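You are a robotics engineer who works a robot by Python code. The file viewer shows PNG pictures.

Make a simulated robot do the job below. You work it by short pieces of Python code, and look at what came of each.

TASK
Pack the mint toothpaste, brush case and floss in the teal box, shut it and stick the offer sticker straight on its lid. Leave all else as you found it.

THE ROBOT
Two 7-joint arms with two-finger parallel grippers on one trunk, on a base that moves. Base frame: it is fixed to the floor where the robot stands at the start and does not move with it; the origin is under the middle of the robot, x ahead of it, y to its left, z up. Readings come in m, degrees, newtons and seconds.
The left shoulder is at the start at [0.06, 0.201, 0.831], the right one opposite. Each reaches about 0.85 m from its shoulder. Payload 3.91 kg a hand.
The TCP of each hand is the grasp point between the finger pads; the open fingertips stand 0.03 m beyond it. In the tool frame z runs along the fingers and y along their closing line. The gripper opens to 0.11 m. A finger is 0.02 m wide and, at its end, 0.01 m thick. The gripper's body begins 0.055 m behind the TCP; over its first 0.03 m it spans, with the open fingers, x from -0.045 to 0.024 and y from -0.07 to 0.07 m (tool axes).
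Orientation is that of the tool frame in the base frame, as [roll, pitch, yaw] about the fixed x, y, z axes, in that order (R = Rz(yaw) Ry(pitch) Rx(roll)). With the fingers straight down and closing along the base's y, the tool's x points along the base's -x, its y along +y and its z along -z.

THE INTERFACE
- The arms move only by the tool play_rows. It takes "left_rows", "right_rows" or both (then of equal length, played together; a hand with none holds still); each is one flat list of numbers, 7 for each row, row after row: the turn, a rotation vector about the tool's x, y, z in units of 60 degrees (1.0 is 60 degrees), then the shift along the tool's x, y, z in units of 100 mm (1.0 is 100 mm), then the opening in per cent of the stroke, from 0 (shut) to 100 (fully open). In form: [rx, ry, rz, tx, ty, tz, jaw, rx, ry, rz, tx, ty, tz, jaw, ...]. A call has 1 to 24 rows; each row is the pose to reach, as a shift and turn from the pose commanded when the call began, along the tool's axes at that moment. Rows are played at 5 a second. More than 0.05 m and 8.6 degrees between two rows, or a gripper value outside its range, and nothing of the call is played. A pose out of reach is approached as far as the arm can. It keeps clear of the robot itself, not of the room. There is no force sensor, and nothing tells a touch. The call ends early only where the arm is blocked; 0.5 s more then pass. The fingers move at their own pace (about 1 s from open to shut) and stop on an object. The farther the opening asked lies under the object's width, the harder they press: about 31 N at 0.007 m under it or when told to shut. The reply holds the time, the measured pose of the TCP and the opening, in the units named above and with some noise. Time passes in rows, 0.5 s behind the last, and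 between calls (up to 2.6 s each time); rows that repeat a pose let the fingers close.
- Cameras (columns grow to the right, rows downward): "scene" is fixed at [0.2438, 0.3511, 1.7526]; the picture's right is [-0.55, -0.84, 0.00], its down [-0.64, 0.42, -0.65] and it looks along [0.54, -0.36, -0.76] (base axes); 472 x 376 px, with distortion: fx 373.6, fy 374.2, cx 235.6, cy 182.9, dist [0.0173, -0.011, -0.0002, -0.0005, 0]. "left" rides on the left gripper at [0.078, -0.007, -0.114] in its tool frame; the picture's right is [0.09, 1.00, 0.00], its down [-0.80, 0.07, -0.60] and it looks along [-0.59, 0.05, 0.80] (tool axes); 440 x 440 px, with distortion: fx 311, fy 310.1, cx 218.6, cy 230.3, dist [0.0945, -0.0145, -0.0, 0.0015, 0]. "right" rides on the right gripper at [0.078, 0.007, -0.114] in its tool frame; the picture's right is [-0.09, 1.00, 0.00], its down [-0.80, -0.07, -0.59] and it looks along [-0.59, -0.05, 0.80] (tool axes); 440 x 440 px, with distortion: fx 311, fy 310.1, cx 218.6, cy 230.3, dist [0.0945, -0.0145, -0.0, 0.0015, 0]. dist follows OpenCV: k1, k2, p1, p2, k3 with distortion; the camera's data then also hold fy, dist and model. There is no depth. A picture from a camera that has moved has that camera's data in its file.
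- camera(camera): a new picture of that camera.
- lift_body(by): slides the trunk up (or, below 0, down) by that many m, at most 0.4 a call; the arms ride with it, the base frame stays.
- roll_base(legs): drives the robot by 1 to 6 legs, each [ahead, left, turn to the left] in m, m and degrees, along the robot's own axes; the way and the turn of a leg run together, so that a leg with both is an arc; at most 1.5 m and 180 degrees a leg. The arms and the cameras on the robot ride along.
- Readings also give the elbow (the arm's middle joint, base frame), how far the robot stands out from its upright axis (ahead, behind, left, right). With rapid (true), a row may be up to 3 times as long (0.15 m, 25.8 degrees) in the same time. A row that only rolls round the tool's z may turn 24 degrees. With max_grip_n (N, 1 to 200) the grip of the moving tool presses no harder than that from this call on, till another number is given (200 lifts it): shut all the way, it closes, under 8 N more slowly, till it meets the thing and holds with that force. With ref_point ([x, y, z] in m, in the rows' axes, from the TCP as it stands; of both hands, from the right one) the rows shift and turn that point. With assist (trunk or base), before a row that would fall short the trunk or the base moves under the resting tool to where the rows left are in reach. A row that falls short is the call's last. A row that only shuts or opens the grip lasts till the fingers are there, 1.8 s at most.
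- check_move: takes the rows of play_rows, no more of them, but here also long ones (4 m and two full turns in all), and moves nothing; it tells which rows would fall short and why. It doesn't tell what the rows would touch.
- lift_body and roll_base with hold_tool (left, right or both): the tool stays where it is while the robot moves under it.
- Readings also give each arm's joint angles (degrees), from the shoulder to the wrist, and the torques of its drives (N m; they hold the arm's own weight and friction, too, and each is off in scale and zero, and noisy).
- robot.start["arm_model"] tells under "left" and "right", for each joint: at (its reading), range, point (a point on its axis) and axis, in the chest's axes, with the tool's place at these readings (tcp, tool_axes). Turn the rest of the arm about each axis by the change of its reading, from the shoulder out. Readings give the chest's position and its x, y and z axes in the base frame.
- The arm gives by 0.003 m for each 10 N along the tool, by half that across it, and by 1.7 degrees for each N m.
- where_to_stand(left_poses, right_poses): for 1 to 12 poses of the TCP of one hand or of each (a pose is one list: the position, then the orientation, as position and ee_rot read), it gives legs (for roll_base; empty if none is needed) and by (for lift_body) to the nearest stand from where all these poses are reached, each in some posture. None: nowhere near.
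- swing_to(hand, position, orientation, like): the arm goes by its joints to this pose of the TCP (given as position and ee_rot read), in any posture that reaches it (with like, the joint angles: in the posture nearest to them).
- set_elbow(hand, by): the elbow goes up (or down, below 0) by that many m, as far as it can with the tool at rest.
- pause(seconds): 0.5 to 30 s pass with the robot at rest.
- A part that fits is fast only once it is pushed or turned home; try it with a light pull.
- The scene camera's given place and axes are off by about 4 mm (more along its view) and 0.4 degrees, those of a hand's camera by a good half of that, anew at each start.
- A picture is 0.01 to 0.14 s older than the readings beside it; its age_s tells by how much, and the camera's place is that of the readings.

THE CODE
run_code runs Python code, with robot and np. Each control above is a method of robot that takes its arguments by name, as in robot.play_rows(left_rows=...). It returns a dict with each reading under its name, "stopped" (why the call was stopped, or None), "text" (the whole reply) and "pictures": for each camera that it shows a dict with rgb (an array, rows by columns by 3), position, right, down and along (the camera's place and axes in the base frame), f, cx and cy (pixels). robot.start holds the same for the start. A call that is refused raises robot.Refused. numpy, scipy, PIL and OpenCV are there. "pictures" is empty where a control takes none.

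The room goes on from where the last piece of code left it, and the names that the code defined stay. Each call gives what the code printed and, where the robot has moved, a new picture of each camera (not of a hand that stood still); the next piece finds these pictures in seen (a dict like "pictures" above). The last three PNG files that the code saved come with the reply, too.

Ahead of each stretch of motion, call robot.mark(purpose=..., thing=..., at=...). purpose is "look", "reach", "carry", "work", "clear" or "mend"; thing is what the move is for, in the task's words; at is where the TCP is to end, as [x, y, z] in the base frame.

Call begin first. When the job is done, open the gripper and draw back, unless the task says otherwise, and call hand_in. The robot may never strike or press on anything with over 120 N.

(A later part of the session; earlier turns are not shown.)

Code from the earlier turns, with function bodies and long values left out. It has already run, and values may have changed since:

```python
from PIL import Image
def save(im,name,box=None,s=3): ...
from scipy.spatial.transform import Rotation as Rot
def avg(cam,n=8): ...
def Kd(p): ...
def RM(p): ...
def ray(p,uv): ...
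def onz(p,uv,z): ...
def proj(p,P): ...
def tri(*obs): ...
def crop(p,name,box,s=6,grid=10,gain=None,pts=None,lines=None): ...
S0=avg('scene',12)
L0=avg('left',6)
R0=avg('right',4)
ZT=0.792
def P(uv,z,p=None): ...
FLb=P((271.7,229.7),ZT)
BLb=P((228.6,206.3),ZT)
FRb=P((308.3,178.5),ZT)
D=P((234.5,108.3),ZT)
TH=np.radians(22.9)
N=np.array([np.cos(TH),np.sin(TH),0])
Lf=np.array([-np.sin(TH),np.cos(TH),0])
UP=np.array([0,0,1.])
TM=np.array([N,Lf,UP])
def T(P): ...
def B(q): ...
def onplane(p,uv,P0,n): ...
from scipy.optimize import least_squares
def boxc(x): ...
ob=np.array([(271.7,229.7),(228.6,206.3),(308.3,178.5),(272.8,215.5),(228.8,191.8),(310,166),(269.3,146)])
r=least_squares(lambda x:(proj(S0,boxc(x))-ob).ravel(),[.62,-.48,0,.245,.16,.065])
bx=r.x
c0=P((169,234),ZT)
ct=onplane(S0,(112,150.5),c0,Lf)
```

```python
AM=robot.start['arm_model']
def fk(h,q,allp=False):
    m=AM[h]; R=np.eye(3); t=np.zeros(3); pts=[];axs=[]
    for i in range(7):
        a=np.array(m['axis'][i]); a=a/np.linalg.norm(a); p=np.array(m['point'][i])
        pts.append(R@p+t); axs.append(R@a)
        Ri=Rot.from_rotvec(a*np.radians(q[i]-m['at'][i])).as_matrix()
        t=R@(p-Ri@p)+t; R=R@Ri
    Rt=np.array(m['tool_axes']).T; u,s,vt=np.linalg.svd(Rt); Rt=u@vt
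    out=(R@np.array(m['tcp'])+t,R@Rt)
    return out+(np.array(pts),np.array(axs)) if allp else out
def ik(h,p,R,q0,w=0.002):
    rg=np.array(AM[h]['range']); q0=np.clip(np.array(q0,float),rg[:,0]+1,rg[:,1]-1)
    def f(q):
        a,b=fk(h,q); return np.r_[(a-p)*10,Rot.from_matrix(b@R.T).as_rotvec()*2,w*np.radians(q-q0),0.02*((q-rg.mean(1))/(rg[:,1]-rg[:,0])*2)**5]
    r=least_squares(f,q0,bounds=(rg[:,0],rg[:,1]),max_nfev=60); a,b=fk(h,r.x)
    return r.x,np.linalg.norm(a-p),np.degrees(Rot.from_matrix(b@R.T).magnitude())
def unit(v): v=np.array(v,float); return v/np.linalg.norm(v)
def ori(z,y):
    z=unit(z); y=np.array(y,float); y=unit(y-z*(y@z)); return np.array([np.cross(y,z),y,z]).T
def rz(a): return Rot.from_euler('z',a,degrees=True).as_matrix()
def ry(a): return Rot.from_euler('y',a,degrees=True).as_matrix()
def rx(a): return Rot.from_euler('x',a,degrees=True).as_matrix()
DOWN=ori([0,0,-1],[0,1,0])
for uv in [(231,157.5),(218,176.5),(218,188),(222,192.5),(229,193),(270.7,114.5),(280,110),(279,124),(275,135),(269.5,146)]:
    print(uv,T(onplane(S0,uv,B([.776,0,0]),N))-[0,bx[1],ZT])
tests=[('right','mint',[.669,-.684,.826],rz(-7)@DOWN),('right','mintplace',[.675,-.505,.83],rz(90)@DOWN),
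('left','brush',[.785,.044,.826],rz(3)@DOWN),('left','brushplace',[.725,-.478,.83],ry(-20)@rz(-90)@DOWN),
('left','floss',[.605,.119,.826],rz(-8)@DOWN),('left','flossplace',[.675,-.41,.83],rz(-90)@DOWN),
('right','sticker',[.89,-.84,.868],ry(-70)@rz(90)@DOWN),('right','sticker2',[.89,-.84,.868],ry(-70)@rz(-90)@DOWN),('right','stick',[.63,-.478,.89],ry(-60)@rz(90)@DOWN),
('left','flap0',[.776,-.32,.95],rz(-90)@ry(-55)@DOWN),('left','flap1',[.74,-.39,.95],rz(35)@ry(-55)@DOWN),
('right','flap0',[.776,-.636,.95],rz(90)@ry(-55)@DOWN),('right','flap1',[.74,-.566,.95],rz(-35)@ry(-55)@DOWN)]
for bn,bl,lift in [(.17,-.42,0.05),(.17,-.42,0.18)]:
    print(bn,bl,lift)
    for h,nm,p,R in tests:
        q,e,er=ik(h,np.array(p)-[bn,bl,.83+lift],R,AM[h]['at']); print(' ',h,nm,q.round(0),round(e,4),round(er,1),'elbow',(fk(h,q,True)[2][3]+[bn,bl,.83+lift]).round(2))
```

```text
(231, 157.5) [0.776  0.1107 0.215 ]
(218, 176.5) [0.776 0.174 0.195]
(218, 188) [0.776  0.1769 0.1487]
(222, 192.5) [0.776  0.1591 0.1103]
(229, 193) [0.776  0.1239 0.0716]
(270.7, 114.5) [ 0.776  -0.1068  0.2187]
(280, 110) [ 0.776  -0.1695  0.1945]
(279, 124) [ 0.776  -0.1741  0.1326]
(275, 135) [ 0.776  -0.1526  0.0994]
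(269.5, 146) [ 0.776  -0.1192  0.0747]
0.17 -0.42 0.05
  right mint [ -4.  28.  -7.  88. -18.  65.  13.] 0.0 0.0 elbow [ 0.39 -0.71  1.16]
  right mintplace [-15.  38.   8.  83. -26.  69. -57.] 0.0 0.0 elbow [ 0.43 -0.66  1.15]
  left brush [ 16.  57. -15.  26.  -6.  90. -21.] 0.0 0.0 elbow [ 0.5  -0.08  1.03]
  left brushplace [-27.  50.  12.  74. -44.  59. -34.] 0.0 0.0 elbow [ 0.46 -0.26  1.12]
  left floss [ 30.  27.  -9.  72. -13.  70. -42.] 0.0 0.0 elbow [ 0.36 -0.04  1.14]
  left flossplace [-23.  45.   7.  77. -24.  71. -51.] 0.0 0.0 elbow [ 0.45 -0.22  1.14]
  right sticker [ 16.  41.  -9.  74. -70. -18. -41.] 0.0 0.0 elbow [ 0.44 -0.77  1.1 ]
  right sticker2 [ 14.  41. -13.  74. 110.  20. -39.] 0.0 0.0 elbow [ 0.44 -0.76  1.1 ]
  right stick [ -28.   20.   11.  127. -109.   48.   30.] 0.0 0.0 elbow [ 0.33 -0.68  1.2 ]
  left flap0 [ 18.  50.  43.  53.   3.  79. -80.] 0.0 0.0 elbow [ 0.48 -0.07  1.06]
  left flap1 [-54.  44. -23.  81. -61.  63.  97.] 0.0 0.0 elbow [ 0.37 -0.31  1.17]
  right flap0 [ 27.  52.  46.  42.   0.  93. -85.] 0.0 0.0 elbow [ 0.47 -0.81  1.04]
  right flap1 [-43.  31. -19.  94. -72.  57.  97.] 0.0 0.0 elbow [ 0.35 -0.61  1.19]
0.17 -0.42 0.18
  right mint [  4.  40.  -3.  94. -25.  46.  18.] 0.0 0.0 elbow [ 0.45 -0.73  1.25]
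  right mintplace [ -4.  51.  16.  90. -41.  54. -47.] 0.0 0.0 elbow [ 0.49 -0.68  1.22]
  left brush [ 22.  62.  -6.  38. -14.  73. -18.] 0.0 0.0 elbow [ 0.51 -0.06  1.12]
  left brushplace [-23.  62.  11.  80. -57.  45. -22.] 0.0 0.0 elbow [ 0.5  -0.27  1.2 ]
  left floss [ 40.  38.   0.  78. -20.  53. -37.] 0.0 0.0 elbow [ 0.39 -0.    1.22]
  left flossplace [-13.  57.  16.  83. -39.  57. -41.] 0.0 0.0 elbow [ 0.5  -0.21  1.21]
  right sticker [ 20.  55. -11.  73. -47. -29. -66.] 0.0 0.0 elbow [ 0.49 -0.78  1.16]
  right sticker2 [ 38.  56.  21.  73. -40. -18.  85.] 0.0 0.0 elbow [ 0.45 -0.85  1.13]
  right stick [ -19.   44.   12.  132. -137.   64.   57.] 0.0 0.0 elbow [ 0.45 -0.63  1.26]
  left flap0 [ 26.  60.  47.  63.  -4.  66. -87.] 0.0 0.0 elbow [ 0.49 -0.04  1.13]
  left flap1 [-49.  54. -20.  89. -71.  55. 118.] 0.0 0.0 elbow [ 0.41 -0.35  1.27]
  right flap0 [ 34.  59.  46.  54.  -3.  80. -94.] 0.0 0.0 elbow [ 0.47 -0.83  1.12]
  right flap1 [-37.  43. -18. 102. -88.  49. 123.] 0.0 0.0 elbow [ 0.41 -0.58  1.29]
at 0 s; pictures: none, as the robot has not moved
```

```python
tgt=B([.18,-.41,0])-np.array([-0.0005,0.0041,0]); th=22.8
v=rz(-0.1-th/2)@tgt/np.sinc(np.radians(th/2)/np.pi); print(tgt,v)
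robot.mark(purpose='reach',thing='mint toothpaste',at=list(B([.18+.42,-.41-.145,.949])))
r=robot.roll_base(legs=[[float(v[0]),float(v[1]),th]])
print(r['text']); print(T([*r['robot x, y, heading'][:2],0]))
```

```text
[ 0.3259 -0.3117  0.    ] [ 0.2589 -0.3729  0.    ]
time: 3.0
left_position: [0.5874, 0.1101, 1.0181]
left_ee_rot: [179.9, -0.1, -157.3]
left_opening: 0.11
left_joint angles: [-6.4, 7.7, 3.2, 70.8, -20.8, 104.1, 5.0]
left_joint torques: [-2.92, -6.16, 2.28, -7.4, 0.06, 0.01, 0.06]
left_elbow: [0.2969, 0.0154, 1.1473]
right_position: [0.7671, -0.2829, 0.948]
right_ee_rot: [180.0, -0.1, -157.3]
right_opening: 0.11
right_joint angles: [-21.0, 14.8, 4.5, 83.0, -19.2, 91.2, 26.5]
right_joint torques: [-2.39, -7.44, 0.16, -3.98, -0.09, 0.05, -0.03]
right_elbow: [0.5613, -0.5182, 1.1479]
trunk travel left (down, up): [-0.275, 0.315]
robot x, y, heading: [0.3217, -0.3087, 22.8]
stands out: [0.471, 0.287, 0.378, 0.359]
chest position: [0.3221, -0.3097, 0.8303]
chest axes: [[0.9226, 0.3857, -0.0015], [-0.3857, 0.9226, -0.0002], [0.0013, 0.0008, 1.0]]
[ 0.1762 -0.4096  0.    ]
at 3 s; pictures: scene, right, left
```

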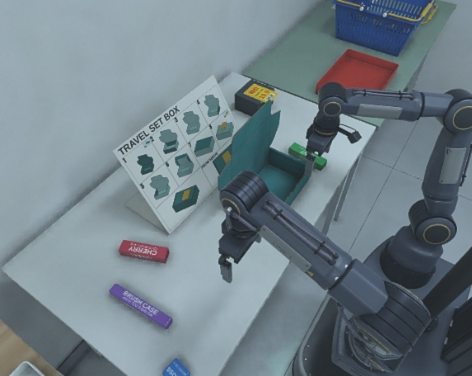

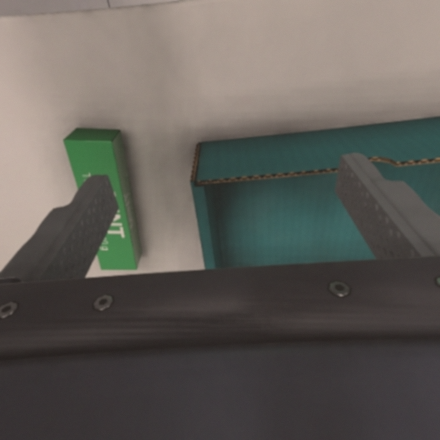

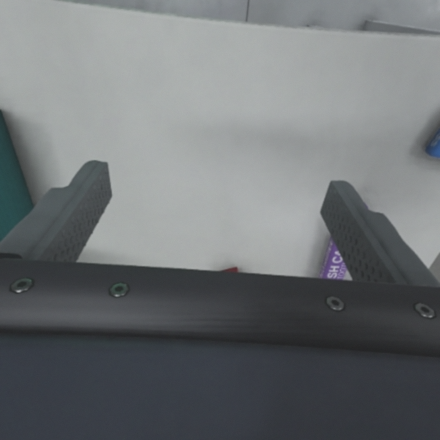

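```python
S1=avg('scene',6); R1=avg('right',6); L1=avg('left',4)
crop(R1,'a.png',(50,110,240,285),6,gain=1.3)
crop(R1,'b.png',(300,100,440,200),8,gain=1.5)
crop(S1,'c.png',(150,90,400,300),5)
```

```text
at 3 s; pictures: a.png, b.png, c.png
```

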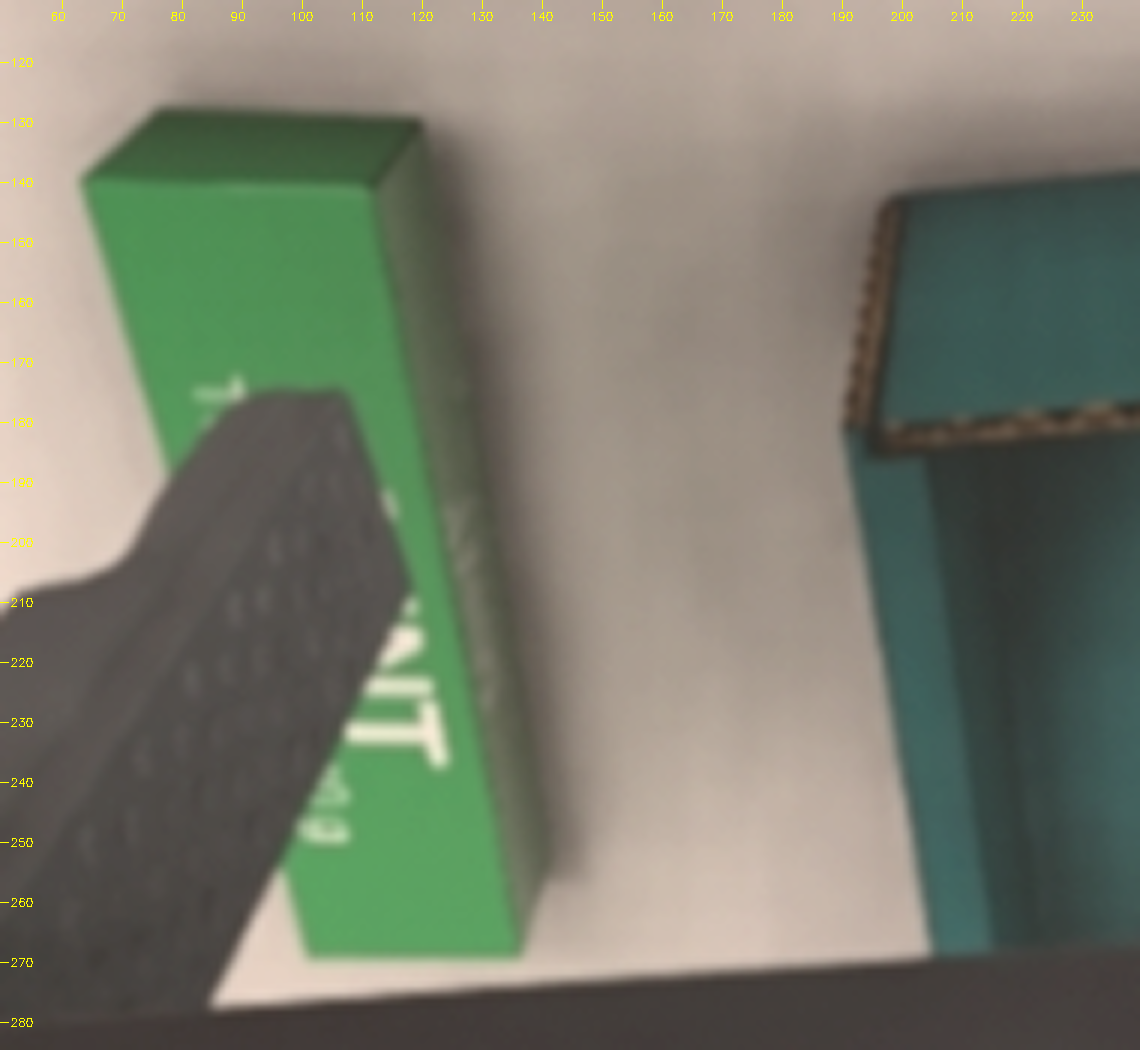

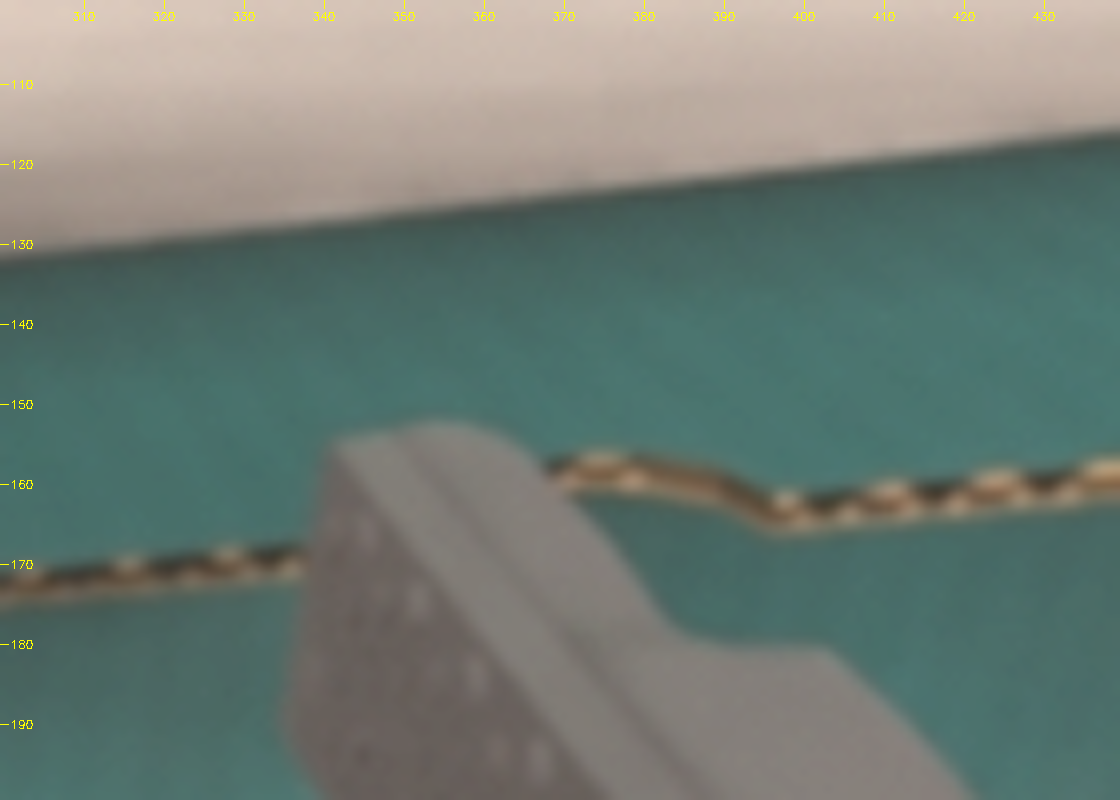

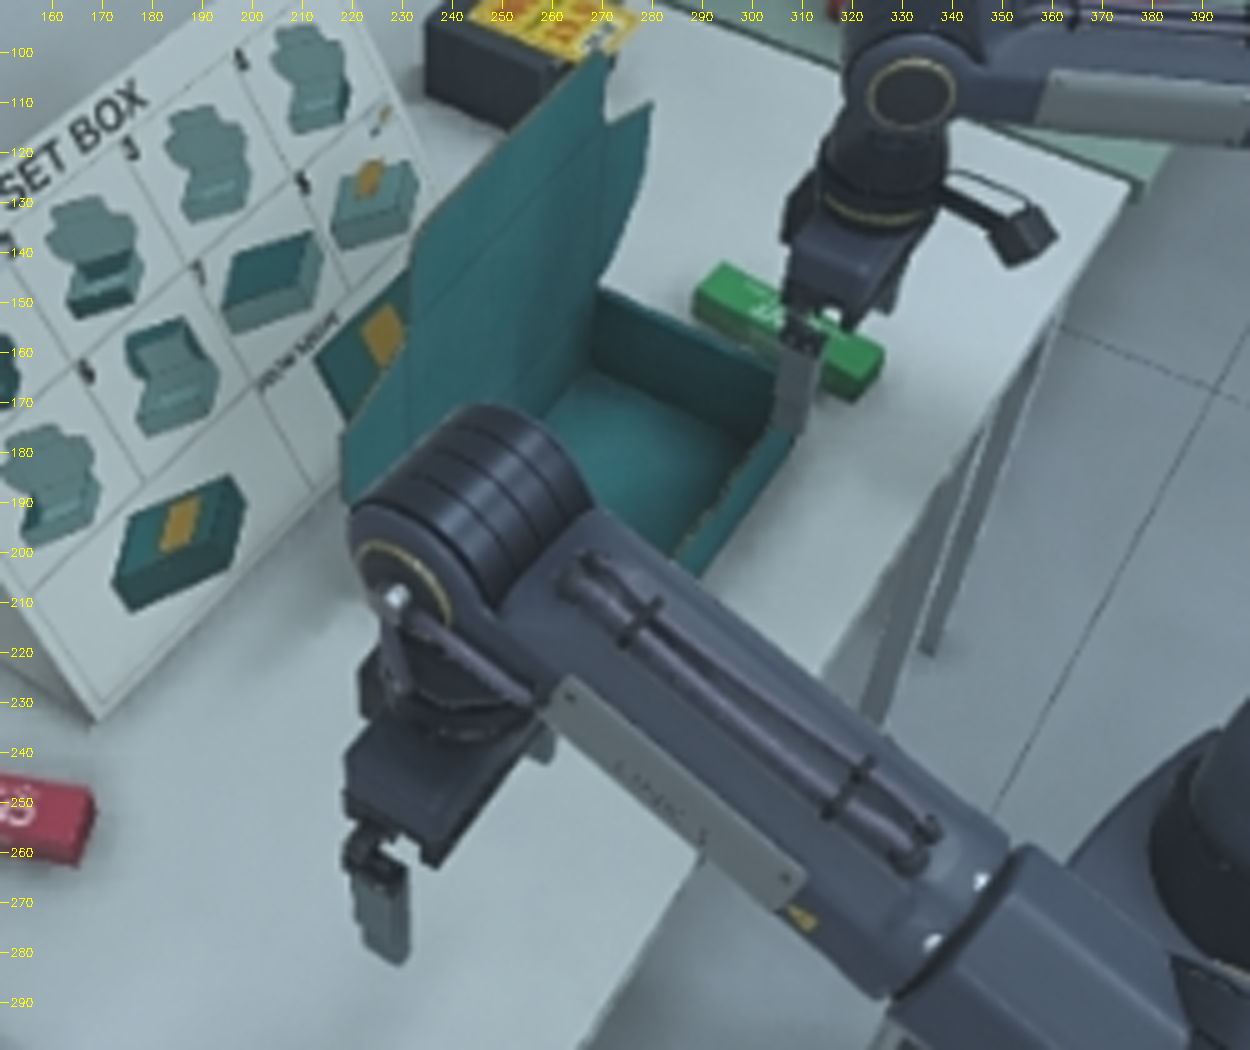

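```python
for nm,a,b in [('mint top near-right',(63.2,139.3),(326.3,159.5)),('mint top near-left',(111.7,141),(321,165.5)),('mint top far-right',(100.7,269.5),(294,141.8)),('mint top far-left',(136.5,269.3),(288.2,147.7)),
  ('mint bot near-left',(120.3,129.7),(320.5,170.2)),('mint bot far-left',(141,256),(288.3,152.7)),('box FR top',(190,181),(310,166)),('box FR bot',(196.7,142.5),(308.3,178.5))]:
    X,e=tri((R1,a),(S0,b)); print(nm,T(X),e)
for z in (0.788,0.792,0.796):
    print(z,[T(onz(R1,uv,z)) for uv in [(120.3,129.7),(76.5,127.5),(141,256),(196.7,142.5),(300,132.5),(439,116)]])
    print('  edge',T(onz(R1,(5,17),z)),T(onz(L1,(248,22),z)))
for z in (0.858,0.862,0.866):
    print(z,[T(onz(R1,uv,z)) for uv in [(190,181),(196,183.5),(300,173),(396,164),(439,159.5),(205,269),(215,268.5)]])
for uv in [(162.3,372),(175.7,357.5),(191,371)]: print(T(P(uv,.81)))
crop(S1,'a.png',(150,345,200,376),14,grid=5)
```

```text
mint top near-right [ 0.5922 -0.669   0.8426] [array([0.3, 4. ]), array([0.6, 0.6])]
mint top near-left [ 0.5961 -0.6364  0.8402] [array([0.2, 3.3]), array([0.5, 0.5])]
mint top far-right [ 0.7274 -0.6912  0.8334] [array([-2.2,  3.1]), array([0.1, 1. ])]
mint top far-left [ 0.7309 -0.6555  0.8323] [array([-1.5,  2.5]), array([0.1, 0.8])]
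mint bot near-left [ 0.5937 -0.6341  0.8214] [array([0.2, 2.2]), array([0.4, 0.3])]
mint bot far-left [ 0.727  -0.6528  0.8144] [array([-0.5,  1. ]), array([0.1, 0.3])]
box FR top [ 0.6146 -0.5796  0.8766] [array([-0.6,  4. ]), array([0.5, 0.7])]
box FR bot [ 0.6098 -0.5773  0.8215] [array([-0.1,  3.9]), array([0.6, 0.6])]
0.788 [array([ 0.6024, -0.6452,  0.788 ]), array([ 0.5979, -0.6819,  0.788 ]), array([ 0.7478, -0.6626,  0.788 ]), array([ 0.619 , -0.5804,  0.788 ]), array([ 0.6188, -0.4889,  0.788 ]), array([ 0.6179, -0.3776,  0.788 ])]
  edge [ 0.5212 -0.7014  0.788 ] [ 0.5269 -0.1066  0.788 ]
0.792 [array([ 0.6011, -0.6439,  0.792 ]), array([ 0.5967, -0.68  ,  0.792 ]), array([ 0.7444, -0.661 ,  0.792 ]), array([ 0.6175, -0.58  ,  0.792 ]), array([ 0.6173, -0.4898,  0.792 ]), array([ 0.6164, -0.3801,  0.792 ])]
  edge [ 0.5212 -0.6992  0.792 ] [ 0.5267 -0.1069  0.792 ]
0.796 [array([ 0.5999, -0.6425,  0.796 ]), array([ 0.5956, -0.6781,  0.796 ]), array([ 0.7411, -0.6594,  0.796 ]), array([ 0.6161, -0.5796,  0.796 ]), array([ 0.6159, -0.4907,  0.796 ]), array([ 0.6149, -0.3827,  0.796 ])]
  edge [ 0.5211 -0.697   0.796 ] [ 0.5265 -0.1073  0.796 ]
0.858 [array([ 0.6211, -0.5816,  0.858 ]), array([ 0.6235, -0.5775,  0.858 ]), array([ 0.6221, -0.5027,  0.858 ]), array([ 0.6221, -0.4389,  0.858 ]), array([ 0.6218, -0.4123,  0.858 ]), array([ 0.7095, -0.5809,  0.858 ]), array([ 0.7097, -0.5719,  0.858 ])]
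0.862 [array([ 0.6191, -0.581 ,  0.862 ]), array([ 0.6215, -0.577 ,  0.862 ]), array([ 0.6201, -0.5036,  0.862 ]), array([ 0.62  , -0.4411,  0.862 ]), array([ 0.6198, -0.4151,  0.862 ]), array([ 0.7058, -0.5804,  0.862 ]), array([ 0.7059, -0.5715,  0.862 ])]
0.866 [array([ 0.6171, -0.5804,  0.866 ]), array([ 0.6194, -0.5765,  0.866 ]), array([ 0.6181, -0.5046,  0.866 ]), array([ 0.618 , -0.4433,  0.866 ]), array([ 0.6177, -0.4178,  0.866 ]), array([ 0.702 , -0.5798,  0.866 ]), array([ 0.7022, -0.5711,  0.866 ])]
[0.6291 0.1325 0.81  ]
[0.6236 0.0912 0.81  ]
[0.5753 0.0941 0.81  ]
at 3 s; pictures: a.png
```

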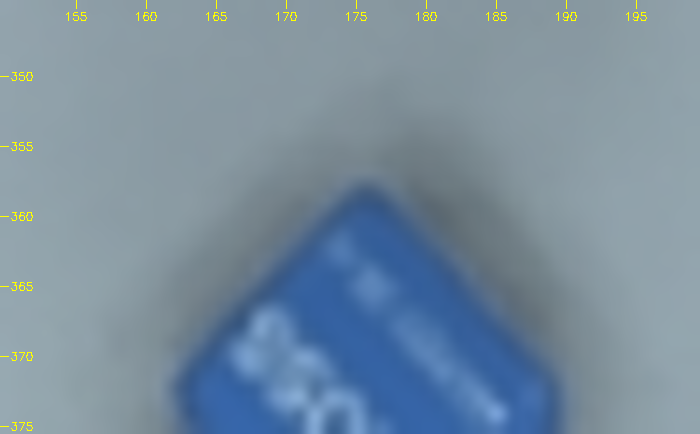

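```python
def pose(r,h): return np.array(r[h+'_position'],float),Rot.from_euler('xyz',r[h+'_ee_rot'],degrees=True).as_matrix()
rs=[robot.camera(camera='scene') for i in range(12)]
print(rs[0].keys())
def avgpose(rs,h):
    ps=[pose(r,h) for r in rs]; return np.mean([p[0] for p in ps],0),Rot.from_matrix([p[1] for p in ps]).mean().as_matrix(),np.std([p[0] for p in ps],0)
pl1=avgpose(rs,'left'); pr1=avgpose(rs,'right'); print(pl1,pr1)
print(np.std([r['robot x, y, heading'] for r in rs],0),np.mean([r['robot x, y, heading'] for r in rs],0))
def tips(pp,o=0.11):
    return np.array([pp[0]+pp[1]@np.array([x,s*(o/2+d),0.03]) for s in(1,-1) for x,d in((.01,0),(-.01,0),(-.01,.01),(.01,.01))])
pr0=pose(robot.start,'right'); pl0=pose(robot.start,'left')
crop(S1,'s1.png',(210,255,245,290),12,grid=5,pts=proj(S1,tips(pl1)),gain=1.4)
crop(S1,'s2.png',(290,150,325,185),12,grid=5,pts=proj(S1,tips(pr1)),gain=1.4)
crop(S0,'s3.png',(335,262,370,297),12,grid=5,pts=proj(S0,tips(pr0)),gain=1.4)
Image.fromarray(np.hstack([np.array(Image.open(f)) for f in('s1.png','s2.png','s3.png')])).save('a.png')
crop(R0,'b.png',(60,140,400,230),4,pts=proj(R1,tips(pr1)),gain=1.4)
crop(L1,'c.png',(60,140,400,230),4,pts=proj(L1,tips(pl1)),gain=1.2)
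print(proj(R1,tips(pr1)),proj(L1,tips(pl1)))
```

```text
dict_keys(['stopped', 'text', 'taken', 'pictures'])
Traceback (most recent call last):
  File "code12", line 7, in <module>
    pl1=avgpose(rs,'left'); pr1=avgpose(rs,'right'); print(pl1,pr1)
  File "code12", line 6, in avgpose
    ps=[pose(r,h) for r in rs]; return np.mean([p[0] for p in ps],0),Rot.from_matrix([p[1] for p in ps]).mean().as_matrix(),np.std([p[0] for p in ps],0)
        ~~~~^^^^^
  File "code12", line 2, in pose
    def pose(r,h): return np.array(r[h+'_position'],float),Rot.from_euler('xyz',r[h+'_ee_rot'],degrees=True).as_matrix()
                                   ~^^^^^^^^^^^^^^^
KeyError: 'left_position'
at 3 s; pictures: none, as the robot has not moved
```

```python
print(rs[0]['text'],rs[0]['taken'])
last=r
pl1=pose(last,'left'); pr1=pose(last,'right')
def tips(pp,o=0.11):
    return np.array([pp[0]+pp[1]@np.array([x,s*(o/2+d),0.03]) for s in(1,-1) for x,d in((.01,0),(-.01,0),(-.01,.01),(.01,.01))])
pr0=pose(robot.start,'right'); pl0=pose(robot.start,'left')
crop(S1,'s1.png',(210,255,245,290),12,grid=5,pts=proj(S1,tips(pl1)),gain=1.4)
crop(S1,'s2.png',(290,150,325,185),12,grid=5,pts=proj(S1,tips(pr1)),gain=1.4)
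crop(S0,'s3.png',(335,262,370,297),12,grid=5,pts=proj(S0,tips(pr0)),gain=1.4)
Image.fromarray(np.hstack([np.array(Image.open(f)) for f in('s1.png','s2.png','s3.png')])).save('a.png')
crop(R0,'b.png',(60,140,400,230),4,pts=proj(R1,tips(pr1)),gain=1.4)
crop(L1,'c.png',(60,140,400,230),4,pts=proj(L1,tips(pl1)),gain=1.2)
print(proj(R1,tips(pr1)),proj(L1,tips(pl1)))
print([robot.camera(camera='right')['pictures']['right']['position'] for i in range(5)], seen['right']['position'], pr1[0]+pr1[1]@[.078,.007,-.114])
```

```text
taken 
[[327.6807 161.6104]
 [322.7599 197.0363]
 [342.5608 195.475 ]
 [349.1659 159.6256]
 [107.7652 179.2304]
 [118.9605 212.0969]
 [100.765  213.3501]
 [ 88.1142 180.5606]] [[332.1834 173.675 ]
 [320.5108 207.4841]
 [339.089  208.7825]
 [352.2899 175.0372]
 [109.0292 155.4691]
 [114.0368 191.7767]
 [ 94.1093 190.1371]
 [ 87.3812 153.4021]]
[array([ 0.6914, -0.3062,  1.0623]), array([ 0.6914, -0.3062,  1.0623]), array([ 0.6914, -0.3062,  1.0623]), array([ 0.6914, -0.3062,  1.0623]), array([ 0.6914, -0.3062,  1.0623])] [ 0.6914 -0.3062  1.0623] [ 0.6926 -0.3065  1.0621]
at 3 s; pictures: a.png, b.png, c.png
```

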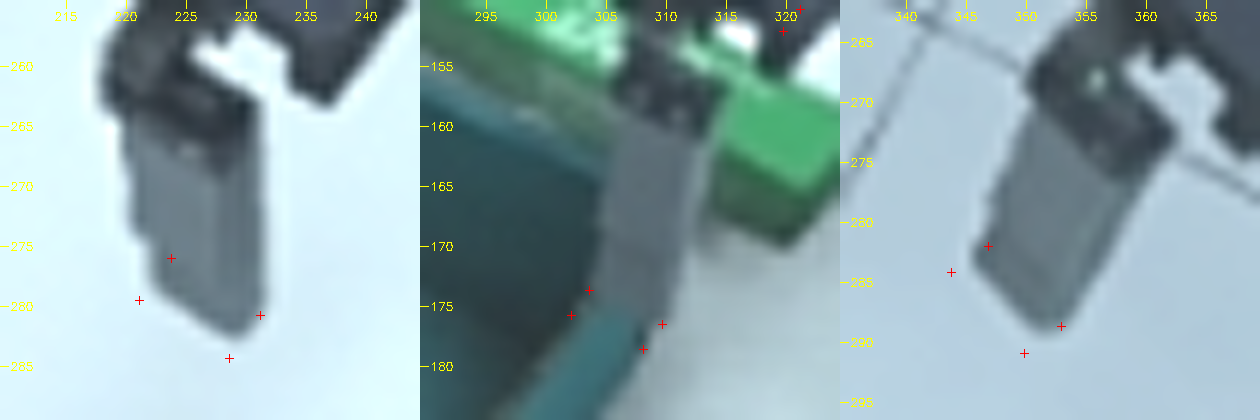

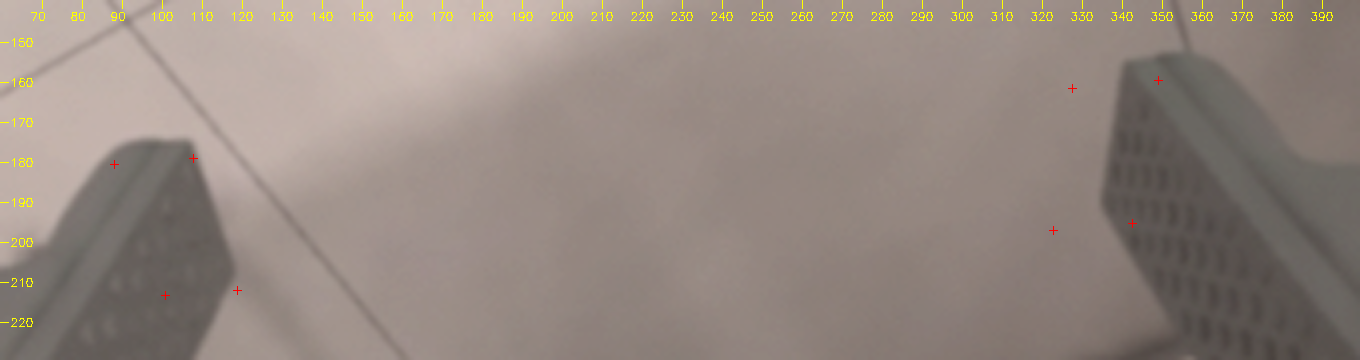

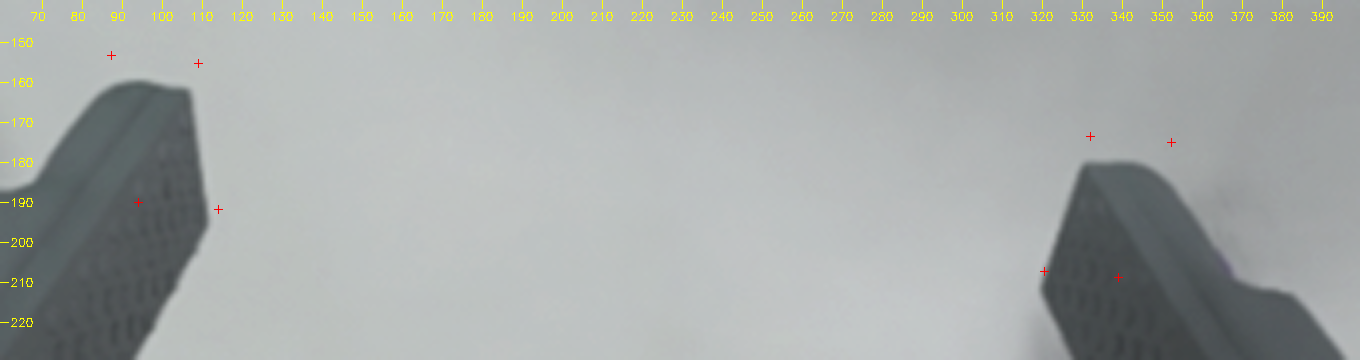

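```python
from scipy.spatial.transform import Slerp
from scipy.interpolate import PchipInterpolator
# all planning is in table axes (n ahead, l left, z up)
def poseT(r,h):
    p,R=pose(r,h); return T(p),TM@R
CMD={h:[*poseT(last,h),100.] for h in('left','right')}
LOG=[]
def path(h,wps,vmax=0.04,wmax=7.5,ease=True,n=None,smooth=0.0):
    """wps: list of (p,R,jaw); None keeps the last. Returns evenly timed poses."""
    pts=[list(CMD[h])]
    for w in wps: pts.append([np.array(w[0],float) if w[0] is not None else pts[-1][0], w[1] if w[1] is not None else pts[-1][1], w[2] if w[2] is not None else pts[-1][2], w[3] if len(w)>3 else vmax])
    d=[0]
    for a,b in zip(pts[:-1],pts[1:]):
        d.append(d[-1]+max(np.linalg.norm(b[0]-a[0])/b[3],np.degrees(Rot.from_matrix(a[1].T@b[1]).magnitude())/wmax,0.05))
    d=np.array(d); tot=d[-1]
    if n is None: n=int(np.ceil(tot+(1.5 if ease else 0)))
    w=np.ones(n)
    if ease and n>=4: w[0]=.55; w[-1]=.35; w[-2]=.75
    s=np.cumsum(w)/w.sum()*tot; s[-1]=tot
    Pp=np.array([q[0] for q in pts]); J=np.array([q[2] for q in pts])
    pos=PchipInterpolator(d,Pp)(s) if (smooth and len(pts)>2) else np.array([np.interp(s,d,Pp[:,i]) for i in range(3)]).T
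    Rs=Slerp(d,Rot.from_matrix([q[1] for q in pts]))(np.clip(s,0,tot)).as_matrix()
    return [(pos[i],Rs[i],float(np.interp(s[i],d,J))) for i in range(n)]
def rows(h,seq,base=None):
    p0,R0=(base or CMD[h])[:2]; out=[]
    for p,R,j in seq: out+=[*(Rot.from_matrix(R0.T@R).as_rotvec(degrees=True)/60),*(R0.T@(p-p0)*10),float(np.clip(j,0,100))]
    return [float(x) for x in out]
def steps(h,seq):
    q=[CMD[h]]+list(seq)
    return max(np.linalg.norm(b[0]-a[0]) for a,b in zip(q[:-1],q[1:])),max(np.degrees(Rot.from_matrix(a[1].T@b[1]).magnitude()) for a,b in zip(q[:-1],q[1:]))
def pad(seqs):
    n=max(len(s) for s in seqs.values()); return {h:list(s)+[s[-1]]*(n-len(s)) for h,s in seqs.items()},n
def check(**seqs):
    seqs,n=pad(seqs); idx=list(range(n)) if n<=24 else list(np.linspace(0,n-1,24).round().astype(int))
    print({h:np.round(steps(h,s),3) for h,s in seqs.items()},n,'rows')
    print(robot.check_move(**{h+'_rows':rows(h,[s[i] for i in idx]) for h,s in seqs.items()})['text'])
def show(r,hs=('left','right')):
    for h in hs:
        p,R=poseT(r,h); print(h,'T',p,'err mm',((p-CMD[h][0])*1000).round(1),'deg',Rot.from_matrix(R@CMD[h][1].T).as_rotvec(degrees=True).round(1),'open',r[h+'_opening'],'q',r[h+'_joint angles'],'tq',r[h+'_joint torques'],'elb',T(r[h+'_elbow']).round(2))
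    print('t',r['time'],'stopped',r['stopped'],'chest z',r['chest position'][2])
def play(kw=None,**seqs):
    global last
    seqs,n=pad(seqs); k=int(np.ceil(n/24)); cut=np.linspace(0,n,k+1).round().astype(int)
    for h,s in seqs.items():
        a,b=steps(h,s); assert a<=0.05,(h,a,b)
    for a,b in zip(cut[:-1],cut[1:]):
        r=robot.play_rows(**{h+'_rows':rows(h,s[a:b]) for h,s in seqs.items()},**(kw or {})); last=r
        for h,s in seqs.items(): CMD[h]=list(s[b-1])
        LOG.append((r['time'],{h:(CMD[h][0].copy(),CMD[h][1].copy(),poseT(r,h)) for h in CMD}))
        if r['stopped']:
            print('STOPPED',r['text']); break
    show(r,list(seqs)); return r
def mark(purpose,thing,p): robot.mark(purpose=purpose,thing=thing,at=[float(x) for x in B(p)])
def jaw(m): return m/0.11*100
pR=[.667,-.672,.915]; pL=[.785,.046,.915]
sR=path('right',[(pR,rz(-7.5)@DOWN,jaw(.07))],n=10); sL=path('left',[(pL,rz(3)@DOWN,jaw(.065))],n=10)
check(left=sL+[([.785,.046,.826],rz(3)@DOWN,50)],right=sR+[([.667,-.672,.826],rz(-7.5)@DOWN,50)])
```

```text
{'left': array([0.089, 0.37 ]), 'right': array([0.089, 0.844])} 11 rows
left hand would fall short: row 9, 10, 11 (row 9: joint 6 at its end (1 is at the shoulder); short by 0.022 m and 0.0 degrees; another posture of the arm reaches the last pose; with assist the robot looks for a place from which the rows are in reach)
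at 3 s; pictures: scene
```

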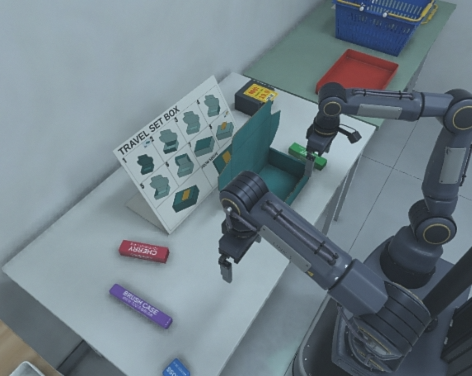

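```python
RB=rz(3)@ry(-15)@DOWN
gB=np.array([.779,.046,.826])
pL=gB-RB[:,2]*0.085
sL=path('left',[(pL,RB,jaw(.065))],n=10)
check(left=sL+[(gB,RB,50)],right=sR+[([.667,-.672,.826],rz(-7.5)@DOWN,50)])
print(RB,pL)
```

```text
{'left': array([0.085, 1.784]), 'right': array([0.089, 0.844])} 11 rows
every row is in reach
[[-0.9646 -0.0523  0.2585]
 [-0.0506  0.9986  0.0135]
 [-0.2588  0.     -0.9659]] [0.757  0.0448 0.9081]
at 3 s; pictures: scene
```

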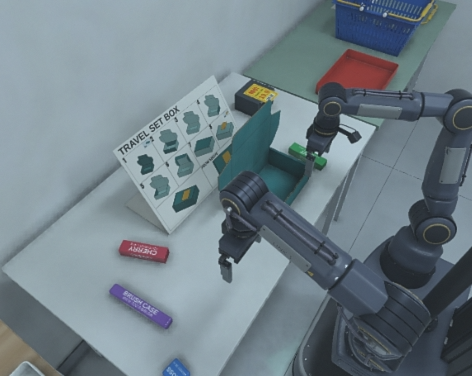

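```python
mark('reach','mint toothpaste (right hand) and brush case (left hand)',[.667,-.672,.826])
r=play(left=sL,right=sR)
R2=avg('right',5); L2=avg('left',5); S2=avg('scene',6); r2=r
crop(R2,'a.png',(60,20,440,290),3.5,grid=20,gain=1.2); crop(L2,'b.png',(60,20,440,290),3.5,grid=20)
```

```text
left T [0.7593 0.0443 0.9072] err mm [ 2.3 -0.5 -0.9] deg [-0.1  0.1 -0.1] open 0.0653 q [15.6, 32.6, -3.1, 46.2, -12.9, 80.2, -17.7] tq [-5.11, -15.37, 1.72, -7.65, 0.06, -0.28, 0.05] elb [ 0.41 -0.07  1.08]
right T [ 0.6649 -0.6706  0.9164] err mm [-2.1  1.4  1.4] deg [-0.  -0.2  0.2] open 0.07 q [-7.9, 20.8, -2.3, 73.2, -19.2, 87.9, 13.8] tq [-3.04, -10.51, 0.19, -3.76, -0.08, 0.07, -0.01] elb [ 0.35 -0.71  1.13]
t 6.8 stopped None chest z 0.8303
at 7 s; pictures: scene, right, left, a.png, b.png
```

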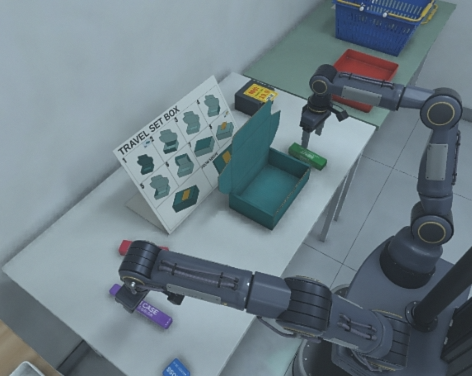

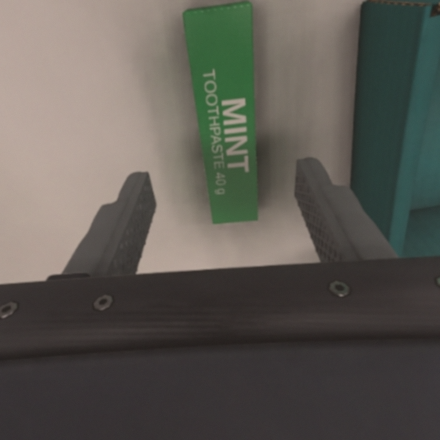

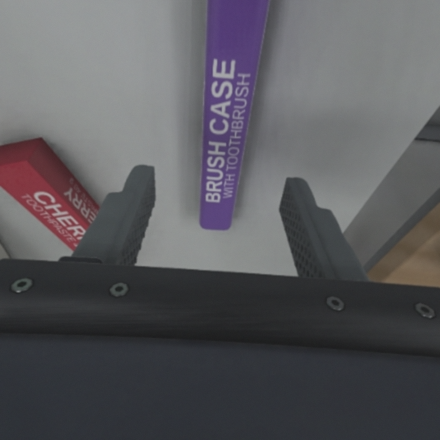

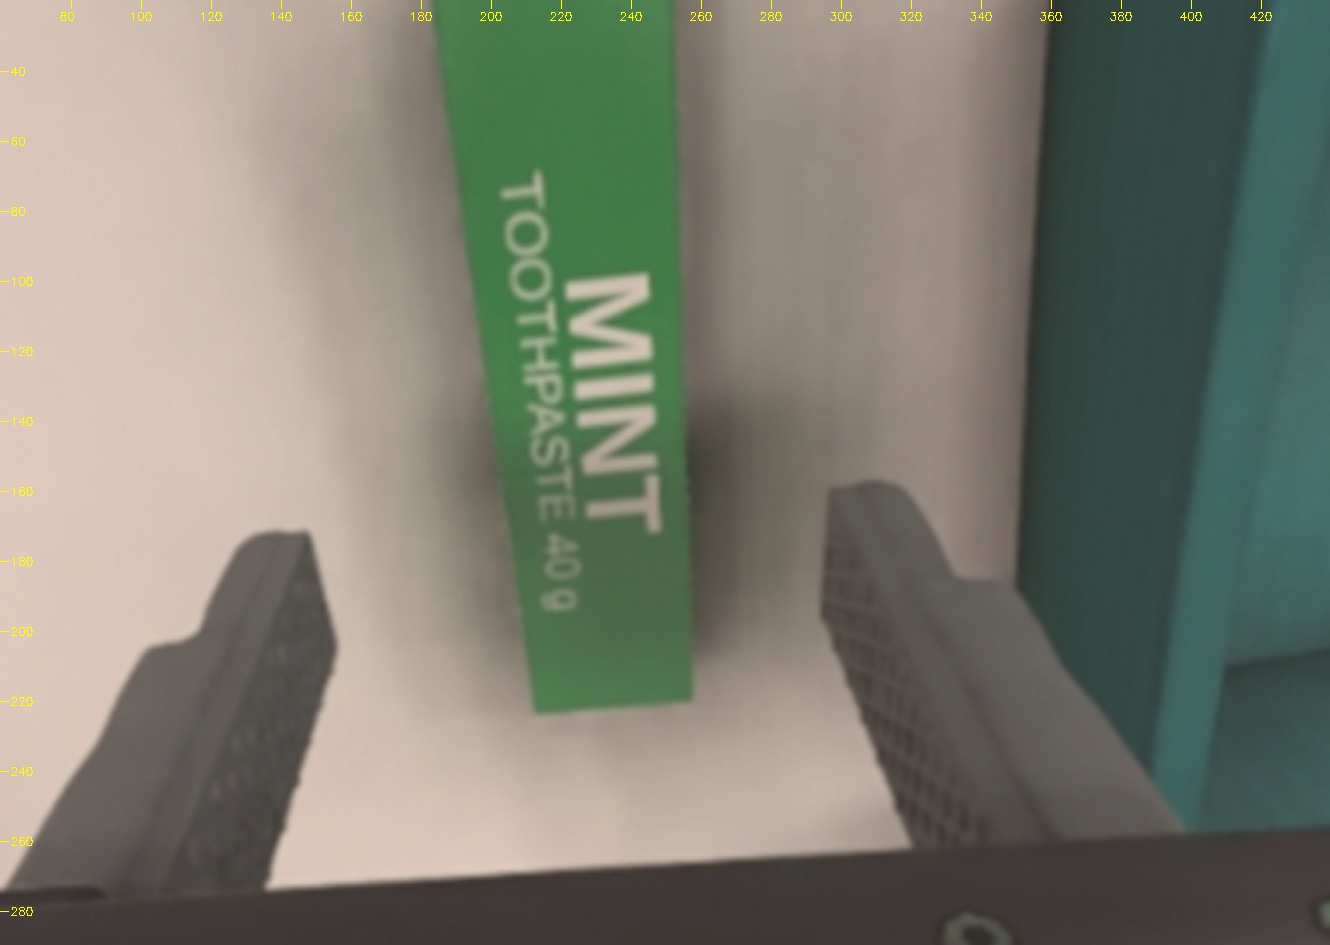

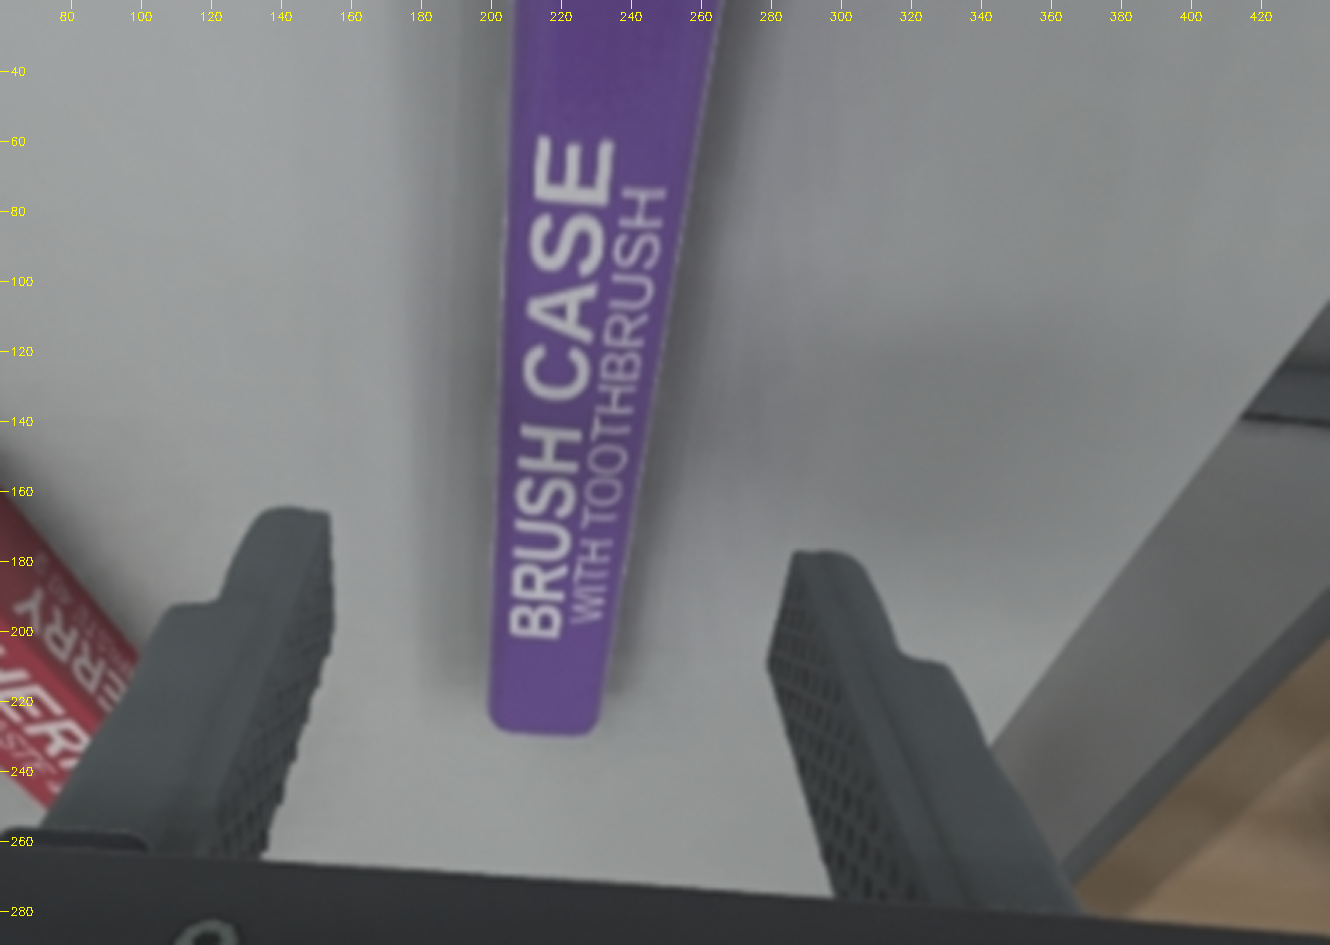

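```python
def mont(name,items,cols=3,half=14,s=12,gain='auto'):
    tiles=[]
    for p,uv in items:
        x,y=int(round(uv[0])),int(round(uv[1])); H,W=p['rgb'].shape[:2]
        x0=int(np.clip(x-half,0,W-2*half)); y0=int(np.clip(y-half,0,H-2*half))
        crop(p,'/tmp/t.png',(x0,y0,x0+2*half,y0+2*half),s,grid=5,gain=gain,pts=[uv]); tiles.append(np.array(Image.open('/tmp/t.png')))
    while len(tiles)%cols: tiles.append(tiles[0]*0)
    Image.fromarray(np.vstack([np.hstack(tiles[i:i+cols]) for i in range(0,len(tiles),cols)])).save(name)
mont('a.png',[(R2,(183,11)),(R2,(252,3)),(R2,(212.3,223.3)),(R2,(257.5,220)),(R2,(362,3)),(R2,(428,5)),(R2,(148,171.5)),(R2,(156,205)),(R2,(296.5,159.5)),(R2,(294.5,196)),(R2,(410,210)),(R2,(392,245))],cols=4)
mont('b.png',[(R1,(107.5,174.5)),(R1,(118.3,207)),(R1,(340.5,155)),(R1,(334.5,190)),(L1,(107,162)),(L1,(112,195)),(L1,(330.5,180)),(L1,(319.5,212)),(L2,(154,166)),(L2,(155.5,198)),(L2,(286.5,177)),(L2,(279,209))],cols=4)
crop(L1,'c.png',(0,0,440,290),3,grid=20)
```

```text
at 7 s; pictures: t.png, b.png, c.png
```

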